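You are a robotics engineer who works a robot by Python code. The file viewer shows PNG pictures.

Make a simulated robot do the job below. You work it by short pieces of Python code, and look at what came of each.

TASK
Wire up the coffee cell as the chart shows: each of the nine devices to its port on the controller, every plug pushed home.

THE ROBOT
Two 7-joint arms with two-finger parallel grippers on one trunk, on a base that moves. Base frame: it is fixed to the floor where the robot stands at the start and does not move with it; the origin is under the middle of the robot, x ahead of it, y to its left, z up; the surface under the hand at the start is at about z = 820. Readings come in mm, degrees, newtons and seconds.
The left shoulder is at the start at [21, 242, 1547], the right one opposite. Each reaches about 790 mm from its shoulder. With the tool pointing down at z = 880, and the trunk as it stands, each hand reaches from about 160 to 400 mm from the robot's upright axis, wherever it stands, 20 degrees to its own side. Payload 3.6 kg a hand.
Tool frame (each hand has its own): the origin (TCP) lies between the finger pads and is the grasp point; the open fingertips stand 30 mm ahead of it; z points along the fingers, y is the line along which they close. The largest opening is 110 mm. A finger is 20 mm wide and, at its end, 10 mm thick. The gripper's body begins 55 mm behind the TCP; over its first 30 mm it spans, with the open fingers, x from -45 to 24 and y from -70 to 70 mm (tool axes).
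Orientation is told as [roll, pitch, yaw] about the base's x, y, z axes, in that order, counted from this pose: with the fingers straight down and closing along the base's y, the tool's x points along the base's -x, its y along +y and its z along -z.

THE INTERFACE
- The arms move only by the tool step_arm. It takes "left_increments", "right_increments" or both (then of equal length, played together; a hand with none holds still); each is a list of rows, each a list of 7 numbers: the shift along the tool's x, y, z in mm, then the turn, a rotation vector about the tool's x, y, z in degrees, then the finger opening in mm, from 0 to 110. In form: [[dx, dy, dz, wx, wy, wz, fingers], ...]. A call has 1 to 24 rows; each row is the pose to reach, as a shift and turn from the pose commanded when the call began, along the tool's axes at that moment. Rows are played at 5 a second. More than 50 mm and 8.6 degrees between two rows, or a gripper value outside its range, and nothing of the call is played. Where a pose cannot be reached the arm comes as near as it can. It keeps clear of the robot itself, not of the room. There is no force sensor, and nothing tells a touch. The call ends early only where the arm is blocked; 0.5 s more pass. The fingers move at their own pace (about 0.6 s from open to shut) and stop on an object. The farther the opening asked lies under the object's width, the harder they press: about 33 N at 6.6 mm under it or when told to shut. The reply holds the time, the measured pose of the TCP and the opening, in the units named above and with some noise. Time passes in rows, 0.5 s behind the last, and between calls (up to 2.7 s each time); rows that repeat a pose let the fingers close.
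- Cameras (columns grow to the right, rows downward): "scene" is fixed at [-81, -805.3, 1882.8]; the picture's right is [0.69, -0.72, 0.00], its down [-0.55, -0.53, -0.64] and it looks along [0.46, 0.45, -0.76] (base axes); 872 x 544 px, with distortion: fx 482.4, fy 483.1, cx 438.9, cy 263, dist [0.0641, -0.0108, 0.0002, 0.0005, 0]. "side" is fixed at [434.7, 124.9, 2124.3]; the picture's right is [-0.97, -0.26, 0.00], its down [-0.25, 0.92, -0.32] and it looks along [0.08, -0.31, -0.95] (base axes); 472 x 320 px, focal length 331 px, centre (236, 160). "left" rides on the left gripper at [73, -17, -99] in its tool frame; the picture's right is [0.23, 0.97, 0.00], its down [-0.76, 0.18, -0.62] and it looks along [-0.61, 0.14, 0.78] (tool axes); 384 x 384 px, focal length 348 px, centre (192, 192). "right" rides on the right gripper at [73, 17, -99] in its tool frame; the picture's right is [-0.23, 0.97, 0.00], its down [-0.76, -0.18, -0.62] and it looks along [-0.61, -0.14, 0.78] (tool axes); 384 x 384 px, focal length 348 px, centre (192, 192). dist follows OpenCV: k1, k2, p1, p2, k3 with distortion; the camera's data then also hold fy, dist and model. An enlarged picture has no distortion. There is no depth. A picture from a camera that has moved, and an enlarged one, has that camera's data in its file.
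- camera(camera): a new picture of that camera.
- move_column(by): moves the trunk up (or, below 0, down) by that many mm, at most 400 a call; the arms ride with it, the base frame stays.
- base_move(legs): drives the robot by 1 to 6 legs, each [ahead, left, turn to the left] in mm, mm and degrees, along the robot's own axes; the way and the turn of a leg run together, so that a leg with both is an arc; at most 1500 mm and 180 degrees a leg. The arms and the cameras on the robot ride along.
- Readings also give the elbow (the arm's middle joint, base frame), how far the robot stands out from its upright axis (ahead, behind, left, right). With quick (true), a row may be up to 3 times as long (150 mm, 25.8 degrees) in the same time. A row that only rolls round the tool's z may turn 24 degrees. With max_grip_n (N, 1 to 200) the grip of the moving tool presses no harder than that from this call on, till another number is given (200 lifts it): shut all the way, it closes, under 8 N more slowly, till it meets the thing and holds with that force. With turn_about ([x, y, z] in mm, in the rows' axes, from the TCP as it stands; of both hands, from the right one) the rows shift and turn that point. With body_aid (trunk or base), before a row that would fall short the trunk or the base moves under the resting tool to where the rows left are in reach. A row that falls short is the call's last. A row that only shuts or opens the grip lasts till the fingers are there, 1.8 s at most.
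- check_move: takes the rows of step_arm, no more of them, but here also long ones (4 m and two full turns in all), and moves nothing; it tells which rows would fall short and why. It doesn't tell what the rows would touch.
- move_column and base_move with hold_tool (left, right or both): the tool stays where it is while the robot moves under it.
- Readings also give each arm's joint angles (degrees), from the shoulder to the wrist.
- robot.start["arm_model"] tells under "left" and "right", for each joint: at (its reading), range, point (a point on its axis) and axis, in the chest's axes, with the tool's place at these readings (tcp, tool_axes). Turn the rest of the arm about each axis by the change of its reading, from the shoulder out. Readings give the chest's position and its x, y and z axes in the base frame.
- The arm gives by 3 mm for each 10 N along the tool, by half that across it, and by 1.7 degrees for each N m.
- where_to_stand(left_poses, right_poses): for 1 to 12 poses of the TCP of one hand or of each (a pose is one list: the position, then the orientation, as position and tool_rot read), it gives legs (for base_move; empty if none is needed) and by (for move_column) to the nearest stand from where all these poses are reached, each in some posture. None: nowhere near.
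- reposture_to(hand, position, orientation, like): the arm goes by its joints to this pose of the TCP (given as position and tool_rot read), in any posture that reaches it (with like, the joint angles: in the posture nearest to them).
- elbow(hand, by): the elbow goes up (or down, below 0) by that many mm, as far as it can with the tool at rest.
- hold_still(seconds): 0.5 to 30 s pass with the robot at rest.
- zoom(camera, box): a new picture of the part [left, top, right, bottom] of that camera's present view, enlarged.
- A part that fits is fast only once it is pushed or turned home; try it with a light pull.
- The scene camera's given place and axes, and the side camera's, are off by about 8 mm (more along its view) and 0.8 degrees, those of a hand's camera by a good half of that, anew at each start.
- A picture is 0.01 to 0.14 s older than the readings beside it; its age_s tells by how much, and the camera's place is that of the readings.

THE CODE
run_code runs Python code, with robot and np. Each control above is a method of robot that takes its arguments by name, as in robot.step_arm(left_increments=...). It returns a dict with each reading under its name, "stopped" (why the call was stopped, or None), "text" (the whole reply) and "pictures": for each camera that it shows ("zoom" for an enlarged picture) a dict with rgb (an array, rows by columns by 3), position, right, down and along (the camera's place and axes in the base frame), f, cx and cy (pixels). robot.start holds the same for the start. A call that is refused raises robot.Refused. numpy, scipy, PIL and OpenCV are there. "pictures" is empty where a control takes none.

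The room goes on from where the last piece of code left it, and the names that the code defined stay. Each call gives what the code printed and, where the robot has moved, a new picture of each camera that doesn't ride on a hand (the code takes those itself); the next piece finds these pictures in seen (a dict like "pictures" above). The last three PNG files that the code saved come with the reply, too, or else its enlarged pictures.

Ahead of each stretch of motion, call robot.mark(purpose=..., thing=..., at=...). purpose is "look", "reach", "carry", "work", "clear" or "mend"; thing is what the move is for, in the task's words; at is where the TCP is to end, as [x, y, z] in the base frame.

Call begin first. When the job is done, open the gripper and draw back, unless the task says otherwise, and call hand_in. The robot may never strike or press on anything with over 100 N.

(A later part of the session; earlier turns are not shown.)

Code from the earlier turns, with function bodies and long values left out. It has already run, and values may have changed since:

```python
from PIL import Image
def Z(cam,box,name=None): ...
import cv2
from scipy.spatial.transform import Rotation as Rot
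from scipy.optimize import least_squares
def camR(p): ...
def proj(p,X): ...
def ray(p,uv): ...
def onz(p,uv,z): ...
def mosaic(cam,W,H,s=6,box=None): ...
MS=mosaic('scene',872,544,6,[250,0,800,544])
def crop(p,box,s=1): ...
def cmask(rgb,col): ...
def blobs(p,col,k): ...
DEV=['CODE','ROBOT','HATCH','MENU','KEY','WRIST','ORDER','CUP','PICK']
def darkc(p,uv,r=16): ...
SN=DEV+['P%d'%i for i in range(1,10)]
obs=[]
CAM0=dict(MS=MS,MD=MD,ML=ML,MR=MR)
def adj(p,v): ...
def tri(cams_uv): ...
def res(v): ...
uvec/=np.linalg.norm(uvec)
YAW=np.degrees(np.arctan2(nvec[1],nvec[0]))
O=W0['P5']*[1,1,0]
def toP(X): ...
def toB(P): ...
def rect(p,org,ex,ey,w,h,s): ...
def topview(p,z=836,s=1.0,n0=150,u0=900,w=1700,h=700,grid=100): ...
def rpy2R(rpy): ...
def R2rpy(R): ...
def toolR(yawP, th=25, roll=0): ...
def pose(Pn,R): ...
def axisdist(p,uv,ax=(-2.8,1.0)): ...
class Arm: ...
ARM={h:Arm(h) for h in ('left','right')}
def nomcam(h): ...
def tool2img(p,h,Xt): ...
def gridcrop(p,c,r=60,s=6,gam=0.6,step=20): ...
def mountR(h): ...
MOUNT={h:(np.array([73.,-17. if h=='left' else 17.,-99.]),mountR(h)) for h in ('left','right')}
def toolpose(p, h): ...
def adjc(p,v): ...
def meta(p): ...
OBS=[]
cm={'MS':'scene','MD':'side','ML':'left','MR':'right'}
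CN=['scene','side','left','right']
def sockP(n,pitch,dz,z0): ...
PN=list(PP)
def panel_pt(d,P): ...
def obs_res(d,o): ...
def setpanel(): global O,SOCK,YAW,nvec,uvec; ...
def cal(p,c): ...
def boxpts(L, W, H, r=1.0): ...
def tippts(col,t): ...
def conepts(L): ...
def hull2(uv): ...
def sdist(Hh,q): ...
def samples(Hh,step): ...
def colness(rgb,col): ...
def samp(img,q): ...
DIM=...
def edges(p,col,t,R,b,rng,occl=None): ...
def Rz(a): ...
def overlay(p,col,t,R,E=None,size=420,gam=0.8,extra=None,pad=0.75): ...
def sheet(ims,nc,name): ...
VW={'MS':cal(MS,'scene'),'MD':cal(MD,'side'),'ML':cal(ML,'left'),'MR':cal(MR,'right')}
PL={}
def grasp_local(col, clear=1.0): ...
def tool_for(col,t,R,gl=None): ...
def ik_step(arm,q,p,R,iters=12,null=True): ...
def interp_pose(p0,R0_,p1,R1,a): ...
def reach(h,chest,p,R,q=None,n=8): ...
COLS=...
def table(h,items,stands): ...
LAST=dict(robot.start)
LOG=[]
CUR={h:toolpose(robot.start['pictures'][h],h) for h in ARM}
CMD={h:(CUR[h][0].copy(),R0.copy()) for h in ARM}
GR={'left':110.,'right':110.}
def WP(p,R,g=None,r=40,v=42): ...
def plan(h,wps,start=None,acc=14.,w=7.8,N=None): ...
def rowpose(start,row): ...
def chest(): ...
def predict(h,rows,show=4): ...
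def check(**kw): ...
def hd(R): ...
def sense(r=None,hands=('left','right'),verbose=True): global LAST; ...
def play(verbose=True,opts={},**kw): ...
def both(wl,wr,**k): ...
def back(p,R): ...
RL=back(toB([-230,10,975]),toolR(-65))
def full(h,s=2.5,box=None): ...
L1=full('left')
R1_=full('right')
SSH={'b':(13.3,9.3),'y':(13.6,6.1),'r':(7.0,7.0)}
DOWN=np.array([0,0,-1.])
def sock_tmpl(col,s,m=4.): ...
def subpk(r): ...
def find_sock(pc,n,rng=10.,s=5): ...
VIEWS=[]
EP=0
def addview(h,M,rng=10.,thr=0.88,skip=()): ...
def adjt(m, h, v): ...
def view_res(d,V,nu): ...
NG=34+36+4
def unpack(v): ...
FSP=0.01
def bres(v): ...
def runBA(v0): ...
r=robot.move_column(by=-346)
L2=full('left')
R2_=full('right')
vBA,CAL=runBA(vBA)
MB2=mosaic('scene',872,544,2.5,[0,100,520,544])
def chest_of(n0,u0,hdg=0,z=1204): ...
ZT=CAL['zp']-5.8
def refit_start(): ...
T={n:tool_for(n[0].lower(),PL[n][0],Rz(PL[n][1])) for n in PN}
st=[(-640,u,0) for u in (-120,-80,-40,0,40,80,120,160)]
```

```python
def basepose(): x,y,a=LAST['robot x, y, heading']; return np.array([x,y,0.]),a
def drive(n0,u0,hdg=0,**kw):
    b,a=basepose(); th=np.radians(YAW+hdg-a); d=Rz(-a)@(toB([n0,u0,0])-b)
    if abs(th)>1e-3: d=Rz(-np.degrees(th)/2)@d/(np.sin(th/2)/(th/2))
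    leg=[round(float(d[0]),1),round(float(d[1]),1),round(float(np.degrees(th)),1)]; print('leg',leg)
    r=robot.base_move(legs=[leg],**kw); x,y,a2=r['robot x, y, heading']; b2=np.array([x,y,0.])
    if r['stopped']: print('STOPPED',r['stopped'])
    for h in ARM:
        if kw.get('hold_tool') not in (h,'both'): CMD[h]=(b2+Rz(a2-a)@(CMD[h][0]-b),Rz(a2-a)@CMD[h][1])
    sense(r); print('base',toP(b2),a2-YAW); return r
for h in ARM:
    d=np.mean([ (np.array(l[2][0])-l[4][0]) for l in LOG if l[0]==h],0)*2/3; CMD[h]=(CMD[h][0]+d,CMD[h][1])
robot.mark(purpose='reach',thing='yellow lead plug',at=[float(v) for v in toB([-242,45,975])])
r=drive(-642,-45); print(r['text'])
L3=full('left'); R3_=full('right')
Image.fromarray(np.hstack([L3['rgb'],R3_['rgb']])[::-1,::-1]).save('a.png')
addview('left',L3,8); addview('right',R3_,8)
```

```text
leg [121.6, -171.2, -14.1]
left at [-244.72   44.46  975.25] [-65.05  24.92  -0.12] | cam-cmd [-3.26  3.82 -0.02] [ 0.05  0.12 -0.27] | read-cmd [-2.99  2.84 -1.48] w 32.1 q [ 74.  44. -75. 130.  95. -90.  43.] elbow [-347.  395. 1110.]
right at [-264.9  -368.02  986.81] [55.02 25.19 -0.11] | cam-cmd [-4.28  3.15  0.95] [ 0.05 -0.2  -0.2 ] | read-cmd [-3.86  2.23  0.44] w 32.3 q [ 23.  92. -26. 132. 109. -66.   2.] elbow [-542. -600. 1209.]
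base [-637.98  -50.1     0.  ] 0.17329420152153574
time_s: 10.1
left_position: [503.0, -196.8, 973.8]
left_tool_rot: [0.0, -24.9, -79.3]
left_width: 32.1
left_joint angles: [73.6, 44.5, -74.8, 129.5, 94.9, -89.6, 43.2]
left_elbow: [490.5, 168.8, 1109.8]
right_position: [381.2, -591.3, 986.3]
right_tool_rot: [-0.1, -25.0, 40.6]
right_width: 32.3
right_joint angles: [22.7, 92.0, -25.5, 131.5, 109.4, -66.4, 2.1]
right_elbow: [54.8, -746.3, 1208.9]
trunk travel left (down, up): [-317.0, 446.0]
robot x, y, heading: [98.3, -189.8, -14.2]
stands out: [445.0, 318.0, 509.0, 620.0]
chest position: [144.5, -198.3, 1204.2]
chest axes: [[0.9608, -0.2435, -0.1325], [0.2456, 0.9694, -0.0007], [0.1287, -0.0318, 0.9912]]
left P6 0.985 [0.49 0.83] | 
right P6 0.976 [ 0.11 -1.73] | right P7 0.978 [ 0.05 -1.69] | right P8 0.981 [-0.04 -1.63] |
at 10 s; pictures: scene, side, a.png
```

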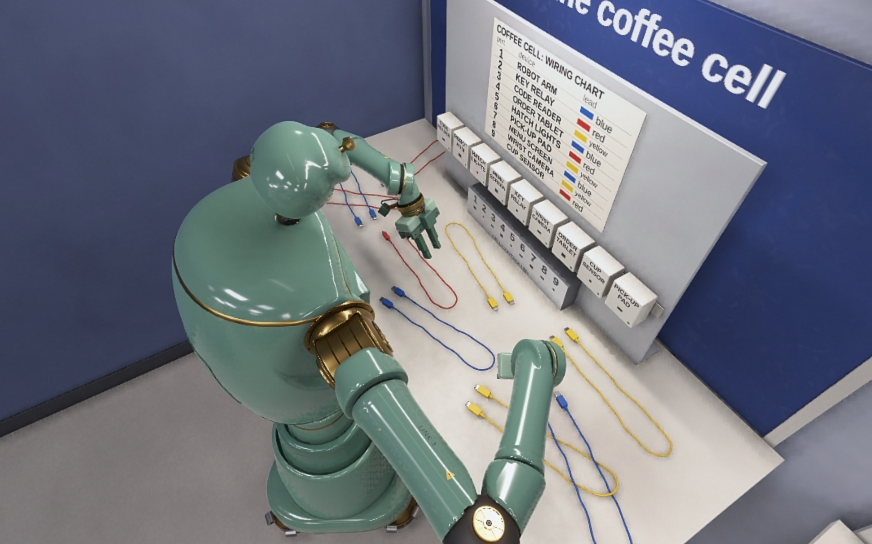

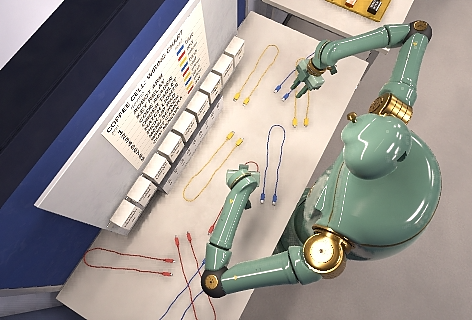

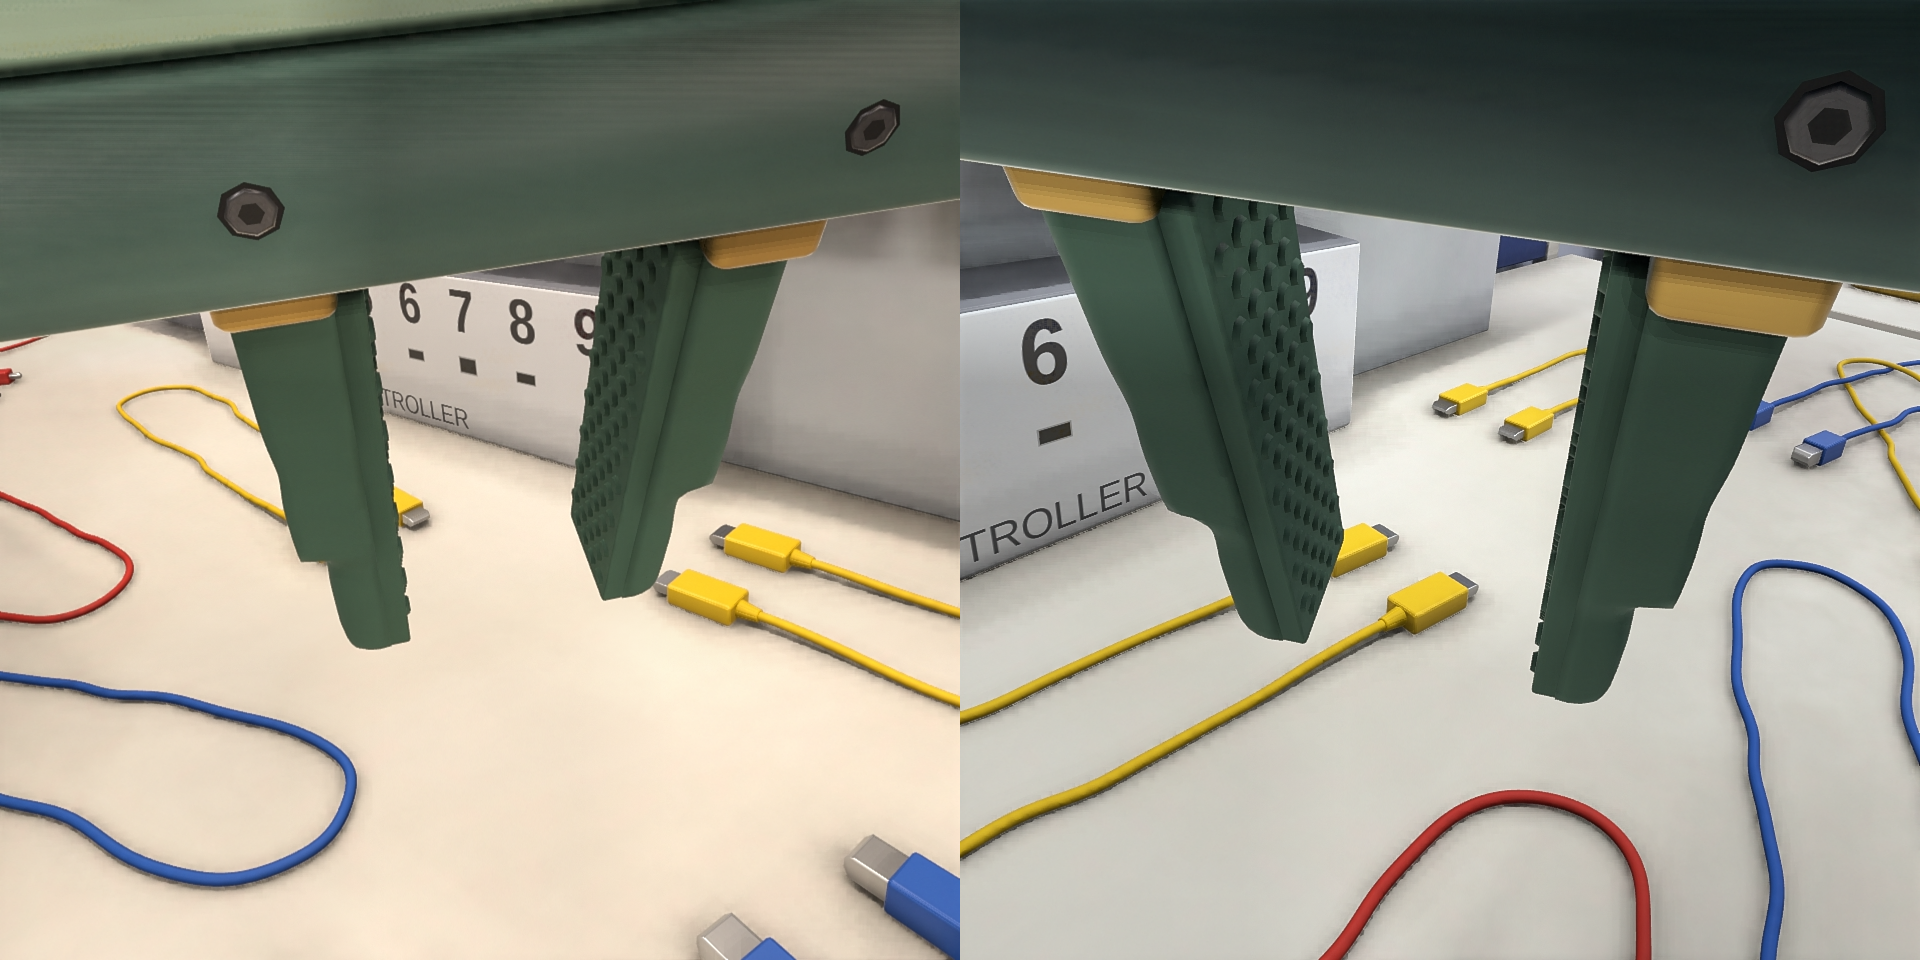

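```python
for h in ARM: CMD[h]=(CUR[h][0].copy(),toolR(hd(CUR[h][1])[0]))
vBA,CAL=runBA(vBA); setpanel(); ZT=CAL['zp']-5.8; refit_start()
def zoom_at(cam,X,rad,k=None):
    base=robot.camera(camera=cam)['pictures'][cam]; pc=cal(base,cam); H,W=base['rgb'].shape[:2]
    c=camR(pc)@(np.asarray(X)-pc['position']); x,y=c[0]/c[2],c[1]/c[2]
    if 'dist' in base:
        r2=x*x+y*y; kk=1+base['dist'][0]*r2+base['dist'][1]*r2*r2; x*=kk; y*=kk
    u,v=base['cx']+base['f']*x,base['cy']+base['f']*y
    hh=max(base['f']*rad/c[2],H/12) if k is None else H/2/k; hw=hh*W/H
    u=min(max(u,hw),W-hw); v=min(max(v,hh),H-hh)
    return robot.zoom(camera=cam,box=[float(u-hw),float(v-hh),float(u+hw),float(v+hh)])['pictures']['zoom']
def cyl(c,ax,r,a,b,n=20):
    ax=ax/np.linalg.norm(ax); e=np.cross(ax,[0.3,0.5,0.8]); e/=np.linalg.norm(e); f=np.cross(ax,e); t=np.linspace(0,2*np.pi,n,endpoint=False)
    ring=r*(np.outer(np.cos(t),e)+np.outer(np.sin(t),f)); return np.vstack([c+ax*a+ring,c+ax*b+ring])
def tbox(t,R,x,y,z): return t+np.array([[a,b,c] for a in x for b in y for c in z],float)@R.T
def armparts(h,q,ch,g=32):
    cp,cR=ch; p,R,P,A=ARM[h].fk(q,True); P=cp+P@cR.T; A=A@cR.T; t=cp+cR@p; R=cR@R
    fa=(P[5]-P[4]); fa/=np.linalg.norm(fa); a6=A[5]*np.sign(A[5]@fa)
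    sg=1 if h=='left' else -1
    return dict(drum=cyl(P[5],a6,42,-18,42),fore=cyl(P[5],fa,42,-200,0),ring=cyl(t,R[:,2],40,-145,-105),body=tbox(t,R,(-24,24),(-70,70),(-105,-55)),bump=tbox(t,R,(-45,0),(-28,28),(-108,-55)),
      cam=cyl(t+R@MOUNT[h][0],R@MOUNT[h][1][2],24,-30,8),fing=tbox(t,R,(-10,10),(-g/2-14,g/2+14),(-55,30)),elb=cyl(P[3],A[3],55,-45,45))
ims=[]
for h in ARM:
    parts=armparts(h,np.array(LAST[h+'_joint angles']),chest())
    for cam in ('scene','side'):
        z=zoom_at(cam,parts['ring'].mean(0),150); pc=cal(z,cam); im=cv2.resize(z['rgb'],(872,int(872*z['rgb'].shape[0]/z['rgb'].shape[1])),interpolation=cv2.INTER_CUBIC); k=872/z['rgb'].shape[1]
        for n_,P in parts.items(): cv2.polylines(im,[np.round(hull2(proj(pc,P))*k).astype(np.int32)],True,(255,0,255) if n_=='drum' else (255,255,0),1,cv2.LINE_AA)
        ims.append(im[:544])
sheet(ims,2,'a.png')
```

```text
cost 17.33285347035803 357
scene [ 1.74  2.35  5.52  0.59 -0.35 -0.32] +- [1.72 1.46 1.97 0.06 0.07 0.07]
side [-2.34  4.13  2.74  0.14 -0.33  0.28] +- [1.71 1.66 1.96 0.07 0.07 0.08]
left [-1.3  -1.61 16.9   0.18 -0.02  0.12] +- [0.26 0.37 0.77 0.09 0.09 0.06]
right [ 2.55 -5.89 -6.94 -0.32  0.08 -0.01] +- [0.36 0.41 0.88 0.09 0.11 0.07]
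pan [ 728.48 -299.54  -14.37   45.9   134.68  870.58] +- [0.85 0.68 0.08 0.07 0.25 0.85]
fin [ 9.67  0.4  29.92] +- [0.09 0.31 0.49]
zp 828.0 +- 1.03
fs [ 0.  0.  0. -0.] +- [0.01 0.01 0.01 0.01]
[[-0.23  0.26 -0.29  0.04  0.06 -0.02]
 [ 0.09 -0.06  0.15  0.01 -0.03 -0.03]
 [-0.23 -0.22 -0.33 -0.02  0.04 -0.01]
 [ 0.43 -0.49  0.33  0.03 -0.01 -0.08]
 [-0.08  0.08  0.03 -0.02  0.   -0.01]
 [-0.03  0.42  0.33  0.03 -0.04  0.06]
 [ 0.25  0.03  0.36 -0.02 -0.04  0.02]
 [-0.2  -0.05 -0.58 -0.03  0.07  0.01]]
at 10 s; pictures: a.png
```

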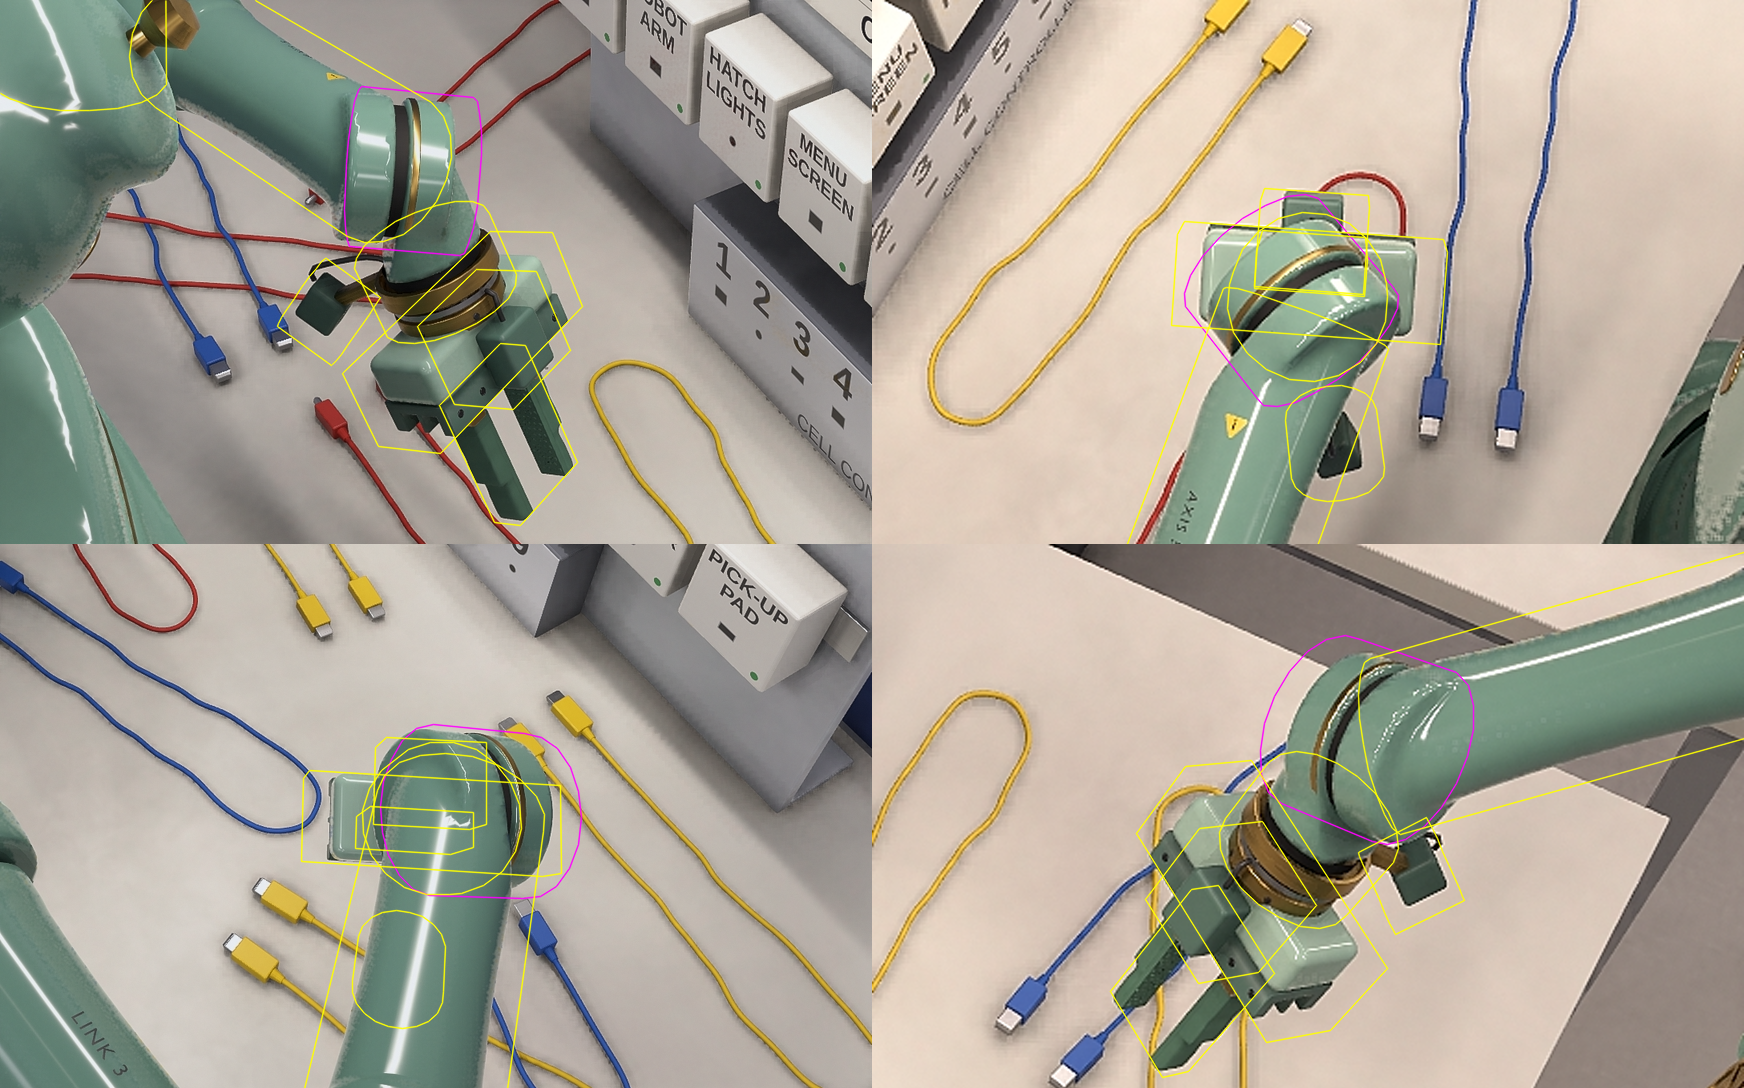

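```python
def armparts(h,q,ch,g=32):
    cp,cR=ch; p,R,P,A=ARM[h].fk(q,True); P=cp+P@cR.T; A=A@cR.T; t=cp+cR@p; R=cR@R
    fa=(P[5]-P[4]); fa/=np.linalg.norm(fa); a6=A[5]*np.sign(A[5]@fa)
    def db(x,y,z): return t+np.array([[a,b,c] for a in np.linspace(*x,3) for b in np.linspace(*y,7) for c in np.linspace(*z,5)],float)@R.T
    return dict(drum=np.vstack([cyl(P[5],a6,42,-24,28),cyl(P[5],a6,42,-8,10)]),fore=np.vstack([cyl(P[5],fa,42,-200,-10),cyl(P[5],fa,42,-130,-60)]),ring=cyl(t,R[:,2],38,-145,-105),body=db((-24,24),(-max(58,g/2+16),max(58,g/2+16)),(-105,-55)),bump=db((-45,0),(-18,18),(-108,-55)),
      cam=cyl(t+R@MOUNT[h][0],R@MOUNT[h][1][2],20,-30,5),fing=np.vstack([db((-9.7,9.7),(-g/2-10,g/2+10),(5,30)),db((-12,12),(-g/2-16,g/2+16),(-55,5))]),elb=cyl(P[3],A[3],55,-45,45))
PLUGGED=[]
def boxes():
    zp,zd=SOCK['P5'][2],SOCK['KEY'][2]; B={'ctrl':([0,-223,0],[60,223,zp+55]),'panel':([50,-425,0],[70,425,1500]),'table':([-468,-745,770],[150,745,ZT]),'wall':([146,-1000,0],[200,1000,2000])}
    for n in DEV: u=toP(SOCK[n])[1]; B[n]=([0,u-38.5,zd-23],[60,u+38.5,zd+61])
    for n in PLUGGED: _,u,z=toP(SOCK[n]); B['plug'+n]=([-42,u-8.5,z-6.5],[0,u+8.5,z+6.5])
    return B
def clearance(h,rows,thr=25,every=1):
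    ch=chest(); cp,cR=ch; q=np.array(LAST[h+'_joint angles']); B=boxes(); best={}; worst=0
    o='right' if h=='left' else 'left'; OP=np.vstack([v for k,v in armparts(o,np.array(LAST[o+'_joint angles']),ch,GR[o]).items()])
    for i,row in enumerate(rows):
        p,R=rowpose(CMD[h],row); q,e=ik_step(ARM[h],q,cR.T@(p-cp),cR.T@R,iters=6); worst=max(worst,e)
        for k,P in armparts(h,q,ch,row[6]).items():
            Q=toP(P)
            for b,(lo,hi) in B.items():
                d=np.maximum(np.array(lo)-Q,Q-np.array(hi)); dd=(np.linalg.norm(np.maximum(d,0),axis=1)+np.minimum(d.max(1),0)).min()
                if dd<best.get((k,b),(thr,))[0]: best[(k,b)]=(round(float(dd),1),i)
            dd=np.linalg.norm(P[::3,None]-OP[None,::2],axis=2).min()
            if dd<best.get((k,'other'),(60,))[0]: best[(k,'other')]=(round(float(dd),1),i)
    print(h,len(rows),'rows; ik err',round(worst,1),'q',np.round(q),best)
def at(p): return [round(float(v),1) for v in p]
def hover_of(col,t,R,up=26,back=8):
    p,Rt=tool_for(col,t,R); f=R[:,0]*[1,1,0]; return p+np.array([0,0,up])-f*back,Rt
tgt=PL['Y1a']; hp,hR=hover_of('y',tgt[0],Rz(tgt[1]))
rows=plan('left',[WP(hp+[0,0,25]+(CMD['left'][0]-hp)*[0.15,0.15,0],hR,g=32),WP(hp,hR,v=25)])
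clearance('left',rows); print(check(left=rows))
```

```text
left 9 rows; ik err 0.0 q [ 71.   3. -70.  56. 103. -87. -27.] {}
every row is in reach
at 10 s; pictures: scene, side
```

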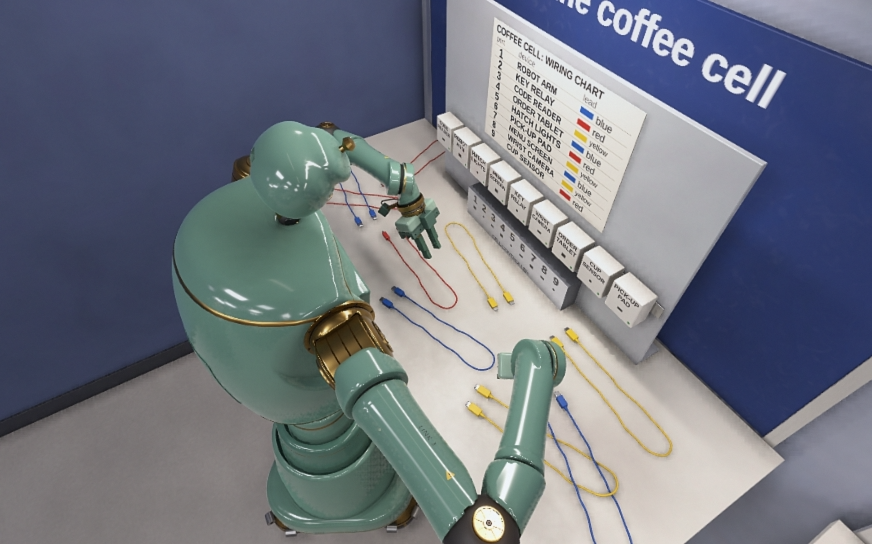

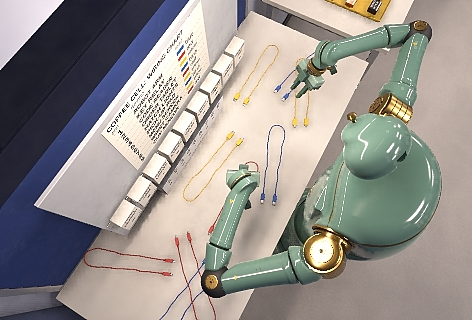

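```python
robot.mark(purpose='reach',thing='yellow lead, plug for port 3',at=at(hp))
r=play(left=rows)
def finger_hulls(pc,t,R,w):
    out=[]
    for sy in(-1,1):
        out.append(hull2(proj(pc,tbox(t,R,(-10,10),(sy*(w/2-0.3),sy*(w/2+10)),(-40,30)))))
        out.append(hull2(proj(pc,tbox(t,R,(-11,11),(sy*(w/2+3),sy*(w/2+17)),(-40,6)))))
    return out
def fitplug(views,col,t,R,sig,rngs=(14,8,4,3),dims=False,prior=None):
    # views: [(calibrated picture, occluders, px sigma)]; sig: prior sigmas of (x,y,z,roll,pitch,yaw) in the plug frame
    x=np.zeros(9); b0=np.array(DIM[col]['b']); sig=np.r_[sig,[0.5 if dims else 1e-3]*3]
    def ps(x): return t+R@x[:3],R@Rot.from_rotvec(np.radians(x[3:6])).as_matrix()
    for rng in rngs:
        E=[edges(p,col,*ps(x),b0+x[6:],rng,oc) for p,oc,_ in views]
        def f(x):
            tt,RR=ps(x); B=tt+boxpts(*(b0+x[6:]))@RR.T
            r=np.concatenate([np.zeros(0)]+[sdist(hull2(proj(v[0],B)),e)/v[2] for v,e in zip(views,E) if len(e)])
            c=1.0 if rng<=4 else 3.0
            return np.r_[np.sign(r)*c*np.sqrt(np.log1p((r/c)**2))*0.5,x/sig]
        s_=least_squares(f,x,x_scale=np.minimum(sig,1),max_nfev=20,diff_step=None); x=s_.x
    sd=np.sqrt(np.diag(np.linalg.inv(s_.jac.T@s_.jac)))
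    return ps(x)+(E,dict(x=x,sd=sd,n=[len(e) for e in E],med=float(np.median(abs(s_.fun[:-9]))*2) if len(s_.fun)>9 else -1))
def hv(h,X,rad=30):
    z=zoom_at(h,X,rad); pc=cal(z,h); t,R=toolpose(z,h); return (pc,finger_hulls(pc,t,R,LAST[h+'_width']),0.6)
V=hv('left',tgt[0]+Rz(tgt[1])@[-10,0,0],26)
t,R,E,info=fitplug([V],'y',tgt[0],Rz(tgt[1]),[3,3,1.0,0.3,0.3,3],rngs=(30,14,6,3,3),dims=True); print(toP(t),np.degrees(np.arctan2(R[1,0],R[0,0]))-YAW,info)
Lh=full('left',2)
sheet([overlay(V[0],'y',t,R,E[0],768,extra=[(H_,(0,255,255)) for H_ in V[1]])[::-1,::-1],Lh['rgb'][::-1,::-1]],2,'a.png')
```

```text
left at [-88.1  -99.38 879.28] [-97.8   24.89  -0.52] | cam-cmd [ 0.9  -2.96 -1.22] [ 0.28  0.39 -0.11] | read-cmd [ 1.52 -2.72 -1.29] w 32.1 q [ 72.   2. -71.  55. 104. -87. -27.] elbow [-286.  179. 1075.]
[ -93.58 -134.58  826.99] -97.99605428165933 {'x': array([ 1.84,  1.36, -0.01, -0.04, -0.04, -0.09,  0.16, -0.58, -0.34]), 'sd': array([1.  , 0.12, 0.81, 0.27, 0.29, 0.16, 0.32, 0.13, 0.24]), 'n': [133], 'med': 0.3933619476712088}
at 13 s; pictures: scene, side, a.png
```

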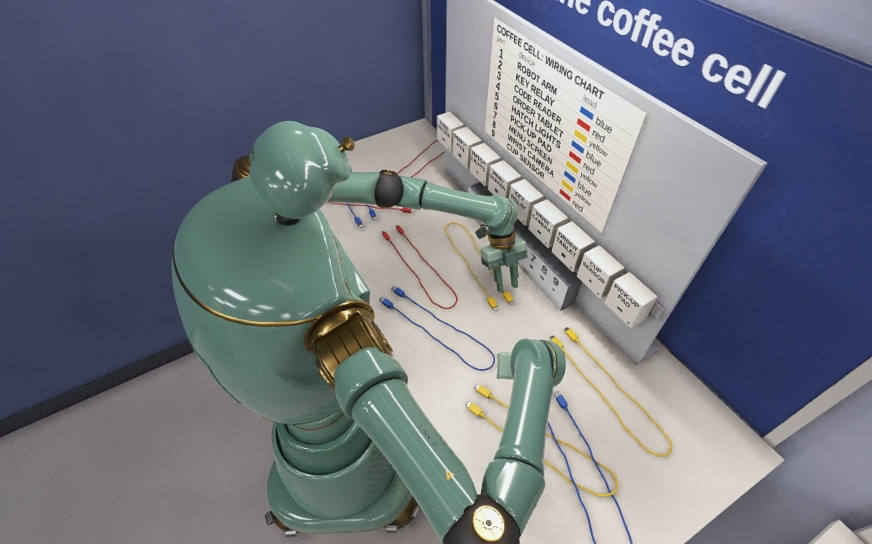

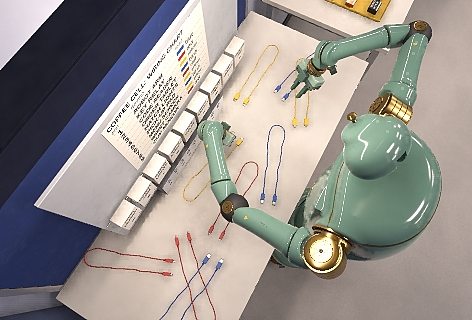

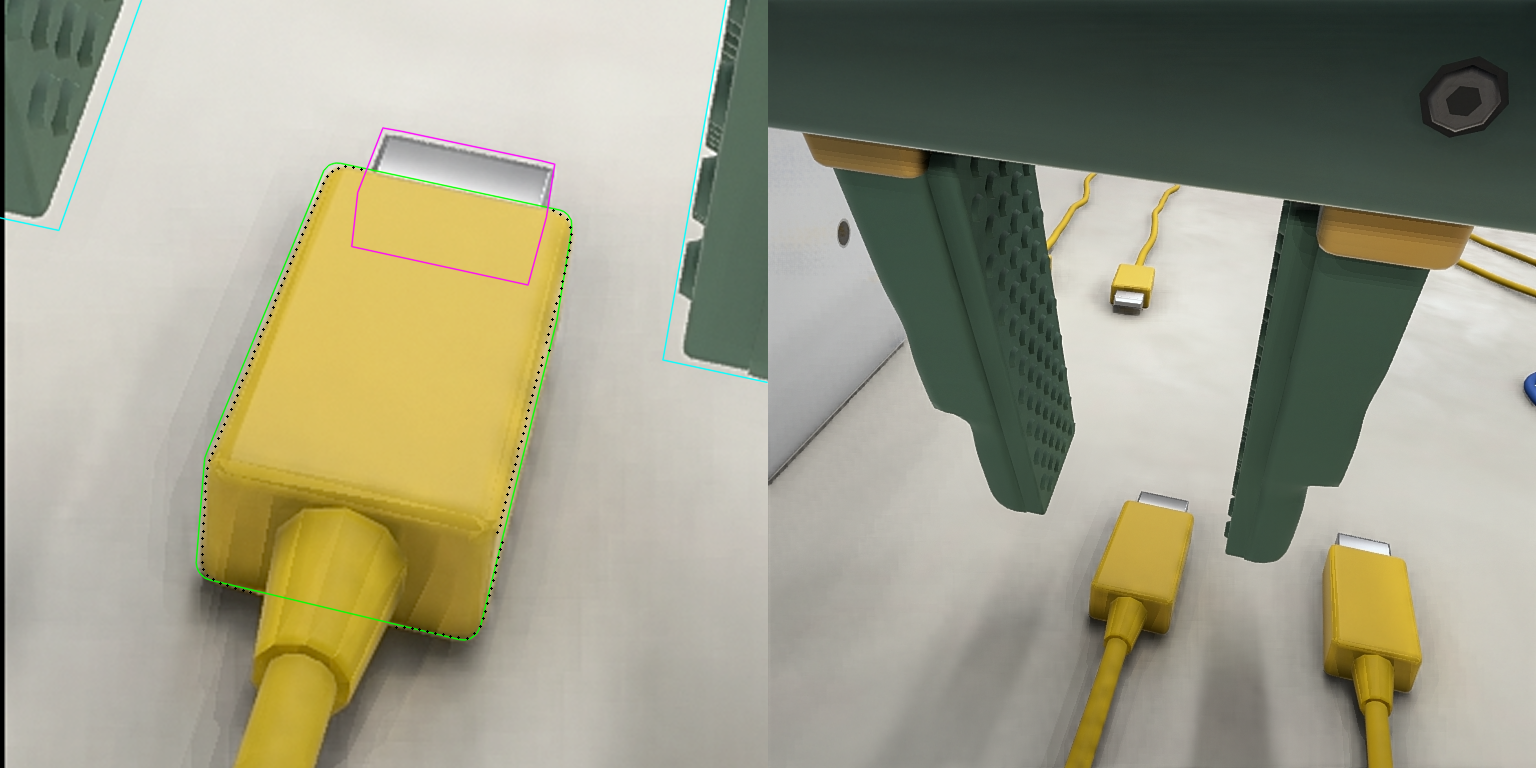

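```python
sense(None,('left',))
def fv(cam,X,rad=30,sg=0.6):
    z=zoom_at(cam,X,rad); pc=cal(z,cam); oc=[]
    for h in ARM:
        if cam!=h or True: oc+=finger_hulls(pc,*CUR[h],LAST[h+'_width'])
    return (pc,oc,sg)
Xc=tgt[0]+Rz(tgt[1])@[-10,0,0]
V=hv('left',Xc,26); V2=fv('scene',Xc); V3=fv('side',Xc)
ims=[]
for v in (V,V2,V3):
    t,R,E,info=fitplug([v],'y',tgt[0],Rz(tgt[1]),[3,3,0.05,0.1,0.1,3],rngs=(30,14,6,3,3) if v is V else (6,4,3),dims=v is V); print(toP(t),np.degrees(np.arctan2(R[1,0],R[0,0]))-YAW,info)
# the left fingertips as the scene camera sees them
z=zoom_at('scene',CUR['left'][0]+[0,0,-30],40); pc=cal(z,'scene'); im=cv2.resize(z['rgb'],None,fx=4,fy=4,interpolation=cv2.INTER_CUBIC)
for sy in(-1,1):
    P=CUR['left'][0]+np.array([[9.67,sy*16.45,-20],[9.67,sy*16.45,29.9],[-9.67,sy*16.45,29.9],[-9.67,sy*16.45,-20]])@CUR['left'][1].T
    cv2.polylines(im,[np.round(proj(pc,P)*4*16-8).astype(np.int32)],False,(255,0,255),1,cv2.LINE_AA,4)
cv2.polylines(im,[np.round(hull2(proj(pc,tgt[0]+boxpts(*DIM['y']['b'])@Rz(tgt[1]).T))*4).astype(np.int32)],True,(0,255,0),1,cv2.LINE_AA)
Image.fromarray(im[688:1488,1344:2144]).save('a.png')
```

```text
left at [-88.1  -99.38 879.28] [-97.8   24.89  -0.52] | cam-cmd [ 0.9  -2.96 -1.22] [ 0.28  0.39 -0.11] | read-cmd [ 1.52 -2.72 -1.29] w 32.1 q [ 72.   2. -71.  55. 104. -87. -27.] elbow [-286.  179. 1075.]
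[ -93.59 -134.56  827.  ] -97.989273155884 {'x': array([ 1.82,  1.35, -0.  , -0.  , -0.  , -0.08,  0.16, -0.58, -0.33]), 'sd': array([0.19, 0.05, 0.05, 0.1 , 0.1 , 0.15, 0.26, 0.05, 0.22]), 'n': [133], 'med': 0.4247101818563426}
[ -94.8  -134.29  827.  ] -98.05693490148911 {'x': array([ 1.72,  0.11, -0.  ,  0.  , -0.  , -0.15, -0.  , -0.  , -0.  ]), 'sd': array([0.2 , 0.15, 0.05, 0.1 , 0.1 , 0.53, 0.  , 0.  , 0.  ]), 'n': [94], 'med': 0.37073215316434854}
[ -94.62 -133.53  827.  ] -97.84047130862183 {'x': array([ 0.94,  0.18,  0.  , -0.  , -0.  ,  0.06, -0.  ,  0.  ,  0.  ]), 'sd': array([0.75, 0.51, 0.05, 0.1 , 0.1 , 2.83, 0.  , 0.  , 0.  ]), 'n': [6], 'med': 0.3970883295134714}
at 13 s; pictures: a.png
```

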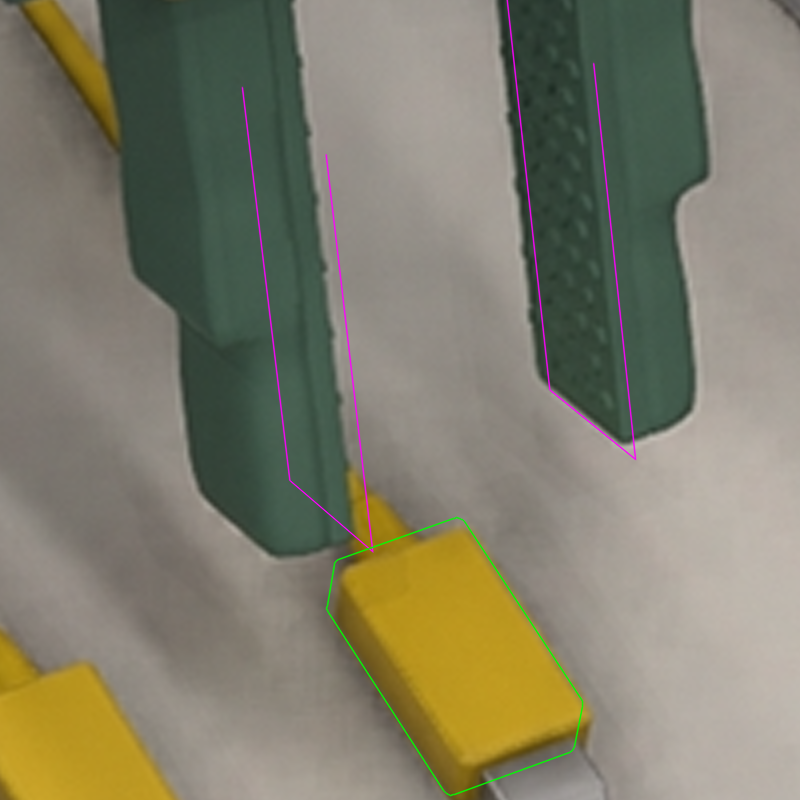

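```python
# joint estimate of the hand's true offset from its camera data
tS=toB([-94.8,-134.29,827.]); pcs=pc; tip=CUR['left'][0]+30*CUR['left'][1][:,2]
uvH=proj(V[0],toB([-93.59,-134.56,827.])+Rz(tgt[1])@[-14,0,0]); uvS=proj(pcs,tip)+np.array([-13,-12])/4
def f(d):
    q=dict(V[0]); q['position']=V[0]['position']+d
    return np.r_[(proj(q,tS+Rz(tgt[1])@[-14,0,0])-uvH)/3,(proj(pcs,tip+d)-uvS)/0.7,d/2]
d=least_squares(f,np.zeros(3)).x; print('true-cam',d,'true-cmd',CUR['left'][0]+d-CMD['left'][0],LAST['left_tool_rot'],R2rpy(CMD['left'][1]),R2rpy(CUR['left'][1]))
EST={'left':(CUR['left'][0]+d,CUR['left'][1])}
def tocmd(h,p,R,kr=0.7):
    # pose to command so that the hand, now truly at EST, ends at (p,R)
    dr=Rot.from_matrix(CMD[h][1]@EST[h][1].T).as_rotvec()*kr
    return p+CMD[h][0]-EST[h][0],Rot.from_rotvec(dr).as_matrix()@R
gp,gR=tool_for('y',tS,Rz(YAW-98.0),grasp_local('y',0.8)); cp_,cR_=tocmd('left',gp,gR)
rows=plan('left',[WP(cp_+[0,0,9],cR_,r=6,v=14),WP(cp_,cR_,v=8)],acc=7)
rows=np.vstack([rows,rows[-1],np.r_[rows[-1][:6],0]])
print(rows); clearance('left',rows)
```

```text
true-cam [-0.6   1.63  1.12] true-cmd [ 0.3  -1.33 -0.1 ] [-0.5, -24.8, -112.2] [  -0.    -25.   -112.28] [  -0.52  -24.89 -112.17]
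[[-0.12 -0.13  3.98 -0.06 -0.02  0.03 32.  ]
 [-0.4  -0.46 14.04 -0.21 -0.06  0.11 32.  ]
 [ 1.57 -0.62 23.68 -0.29 -0.08  0.15 32.  ]
 [ 3.24 -0.62 27.3  -0.29 -0.08  0.16 32.  ]
 [ 3.24 -0.62 27.3  -0.29 -0.08  0.16 32.  ]
 [ 3.24 -0.62 27.3  -0.29 -0.08  0.16  0.  ]]
left 6 rows; ik err 0.0 q [ 69.   1. -70.  52. 100. -84. -30.] {('fing', 'table'): (0.7, 3)}
at 13 s; pictures: none, as the robot has not moved
```

```python
robot.mark(purpose='reach',thing='yellow lead, plug for port 3',at=at(gp))
r=play(left=rows)
def inhand(h,col,guess,sig=(2,0.4,1.5,0.7,3,0.7),dims=False,rngs=(24,12,6,3,3),extra=[]):
    # guess: plug pose in the tool frame; returns the fitted one
    t0,R0_=CUR[h]; t=t0+R0_@guess[0]; R=R0_@guess[1]
    V=hv(h,t+R@[-10,0,0],26); t,R,E,info=fitplug([V]+extra,col,t,R,sig,rngs,dims)
    return (R0_.T@(t-t0),R0_.T@R),V,E,info,(t,R)
def nominal_hold(col):
    a,Rl=grasp_local(col,0.8); return -Rl.T@a,Rl.T
HOLD={}
HOLD['left'],V,E,info,(t,R)=inhand('left','y',nominal_hold('y'),sig=(2,0.4,0.5,0.7,1,0.7),dims=True); print(info,toP(t))
z=zoom_at('scene',t,40)
sheet([overlay(V[0],'y',t,R,E[0],700,extra=[(H_,(0,255,255)) for H_ in V[1]])[::-1,::-1],overlay(cal(z,'scene'),'y',t,R,None,700,pad=1.1)],2,'a.png')
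```

```text
left at [ -90.05 -105.99  853.15] [-98.03  25.     0.05] | cam-cmd [ 1.2  -1.15 -1.24] [ 0.18  0.23 -0.09] | read-cmd [ 0.66 -2.39 -1.58] w 15.8 q [ 70.  -0. -71.  51. 101. -83. -31.] elbow [-291.  167. 1066.]
{'x': array([-0.8 , -0.14, -0.16, -0.28,  0.04, -0.05,  0.04, -0.24, -0.13]), 'sd': array([0.71, 0.15, 0.44, 0.56, 0.87, 0.35, 0.41, 0.15, 0.35]), 'n': [41], 'med': 0.5007007395280024} [ -93.99 -133.09  825.7 ]
at 14 s; pictures: scene, side, a.png
```

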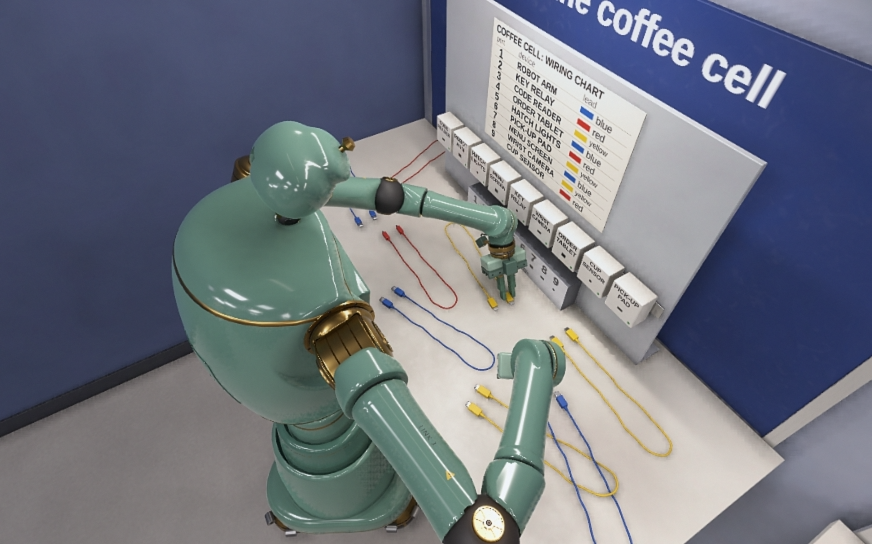

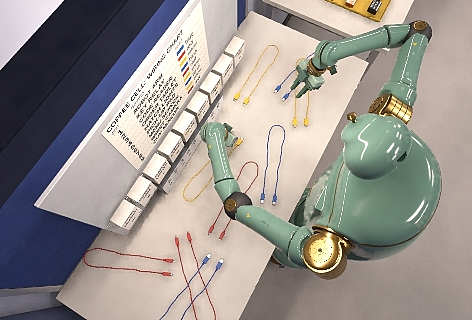

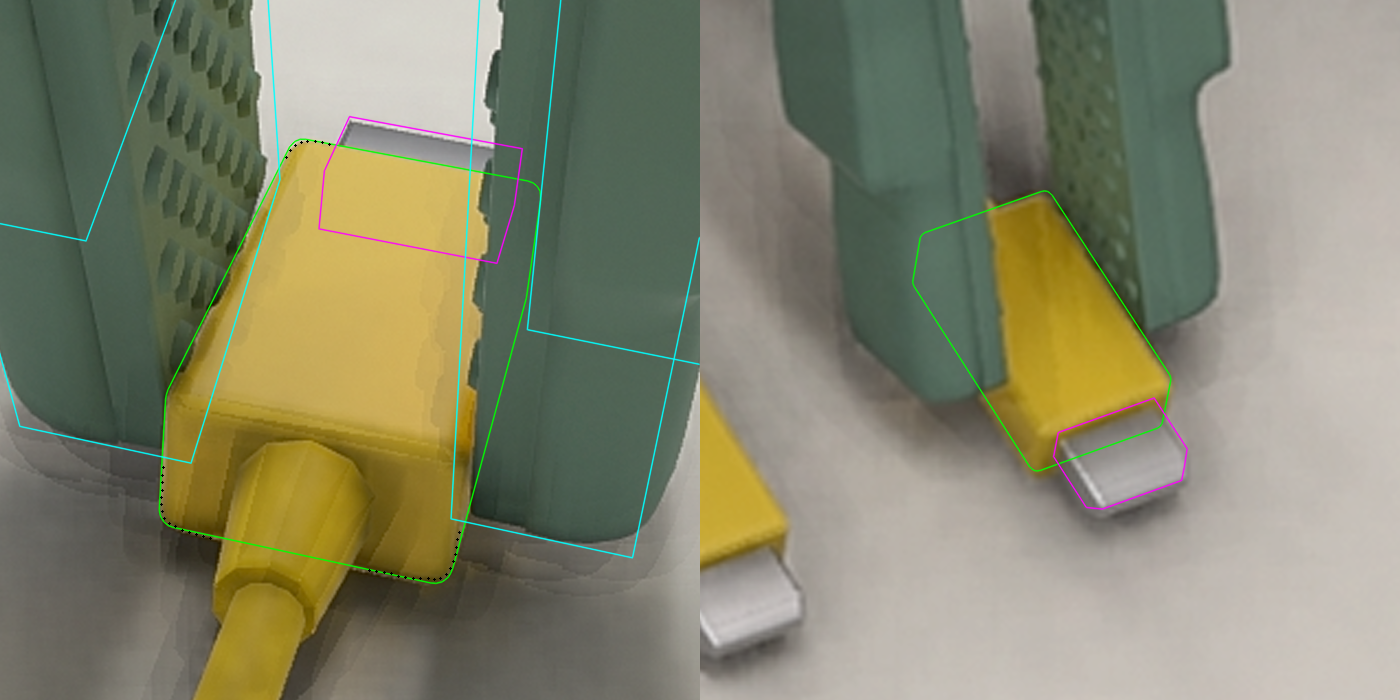

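```python
DIM['y']['b']=[29.1,16.25,9.4]; DIM['y']['t']=[9.5,11.8,4.5,2.2]
RS=5; RU0=415.; RZ0=SOCK['KEY'][2]+70
REF=rect(cal(MS,'scene'),toB([0,RU0,RZ0]),-uvec,DOWN,830,255,RS).astype(np.float32).mean(2)
REFCAL=(O.copy(),YAW)
def edges(p,col,t,R,b,rng,occl=None):
    Hh=hull2(proj(p,t+boxpts(*b)@R.T)); size=np.ptp(Hh,axis=0).max()
    q,n=samples(Hh,max(size/60,1.5)); cl=R.T@(p['position']-t)
    ok=sdist(hull2(proj(p,t+conepts(b[0])@R.T)),q)>2+size*0.02
    if cl[0]>-10: ok&=sdist(hull2(proj(p,t+tippts(col,DIM[col]['t'])@R.T)),q)>2
    h,w=p['rgb'].shape[:2]; ok&=(q[:,0]>4)&(q[:,0]<w-4)&(q[:,1]>4)&(q[:,1]<h-4)
    if occl is not None:
        for Ho in occl: ok&=sdist(Ho,q)>3
    q,n=q[ok],n[ok]
    if len(q)==0: return np.zeros((0,2))
    x0,y0=np.maximum(Hh.min(0)-rng-12,0).astype(int); x1,y1=(Hh.max(0)+rng+12).astype(int)
    C=cv2.GaussianBlur(colness(p['rgb'][y0:y1,x0:x1],col),(0,0),0.8)
    ss=np.arange(-rng-4,rng+4.01,0.5); pr=samp(C,q[:,None]+ss[None,:,None]*n[:,None]-[x0,y0]); out=[]
    for k in range(len(q)):
        v=pr[k]; g=v[:-6]-v[6:]
        j=(g*np.where(np.r_[v[10:],[v[-1]]*4]<np.maximum(0.5*v[:-6],0)+5,1,0.2)).argmax()+3
        if g[j-3]<9: continue
        a=v[max(j-8,0):max(j-4,1)].mean(); c=v[min(j+5,len(v)-1):j+9].mean(); mid=(a+c)/2
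        if a-c<15: continue
        for jj in sorted(range(max(j-5,0),min(j+5,len(v)-1)),key=lambda i:abs(i+0.5-j)):
            if v[jj]>=mid>v[jj+1]:
                out.append(q[k]+n[k]*(ss[jj]+0.5*(v[jj]-mid)/(v[jj]-v[jj+1]))); break
    return np.array(out).reshape(-1,2)
HOLD['left'],V,E,info,(t,R)=inhand('left','y',nominal_hold('y'),sig=(2,0.3,2,0.5,0.2,0.5)); print(info,toP(t))
def plugR(head,pitch=0): return Rz(YAW+head)@Rot.from_euler('y',-pitch,degrees=True).as_matrix()
def holdpose(h,t,R):
    a,Q=HOLD[h]; Rt=R@Q.T; return t-Rt@a,Rt
def PW(h,Pn,head,**k): return WP(*holdpose(h,toB(Pn),plugR(head)),**k)
def front(sock,gap): return toP(SOCK[sock])-[DIM[COLS[sock]]['t'][0]+gap,0,0]
f12=front('P3',12)
wps=[WP(CMD['left'][0]+[0,0,45],CMD['left'][1],r=35,v=25),PW('left',f12+[-55,-35,12],-15,r=50),PW('left',f12+[-22,0,0],0,r=15,v=25),PW('left',f12,0,v=12)]
rows=plan('left',wps); rows=np.vstack([rows,rows[-1]]); clearance('left',rows); print(check(left=rows))
robot.mark(purpose='carry',thing='yellow lead, plug for port 3',at=at(wps[-1]['p']))
r=play(left=rows)
Lh=full('left',2.5,[0,0,384,290]); Image.fromarray(Lh['rgb'][::-1,::-1]).save('a.png')
```

```text
{'x': array([-1.  , -0.14,  0.12, -0.18,  0.01,  0.03,  0.  ,  0.  , -0.  ]), 'sd': array([0.29, 0.12, 0.19, 0.38, 0.18, 0.27, 0.  , 0.  , 0.  ]), 'n': [58], 'med': 0.3553983848825377} [ -93.95 -132.89  825.88]
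left 19 rows; ik err 0.0 q [ 70.  28. -73.  88.  72. -94.  86.] {('fing', 'table'): (8.5, 0)}
every row is in reach
left at [-47.88  89.77 897.04] [-0.3  24.81  0.27] | cam-cmd [ 0.25 -2.23 -0.8 ] [ 0.12  0.17 -0.15] | read-cmd [ 0.27 -2.03 -2.15] w 15.8 q [ 72.  28. -76.  88.  73. -92.  86.] elbow [-307.  315. 1082.]
at 18 s; pictures: scene, side, a.png
```

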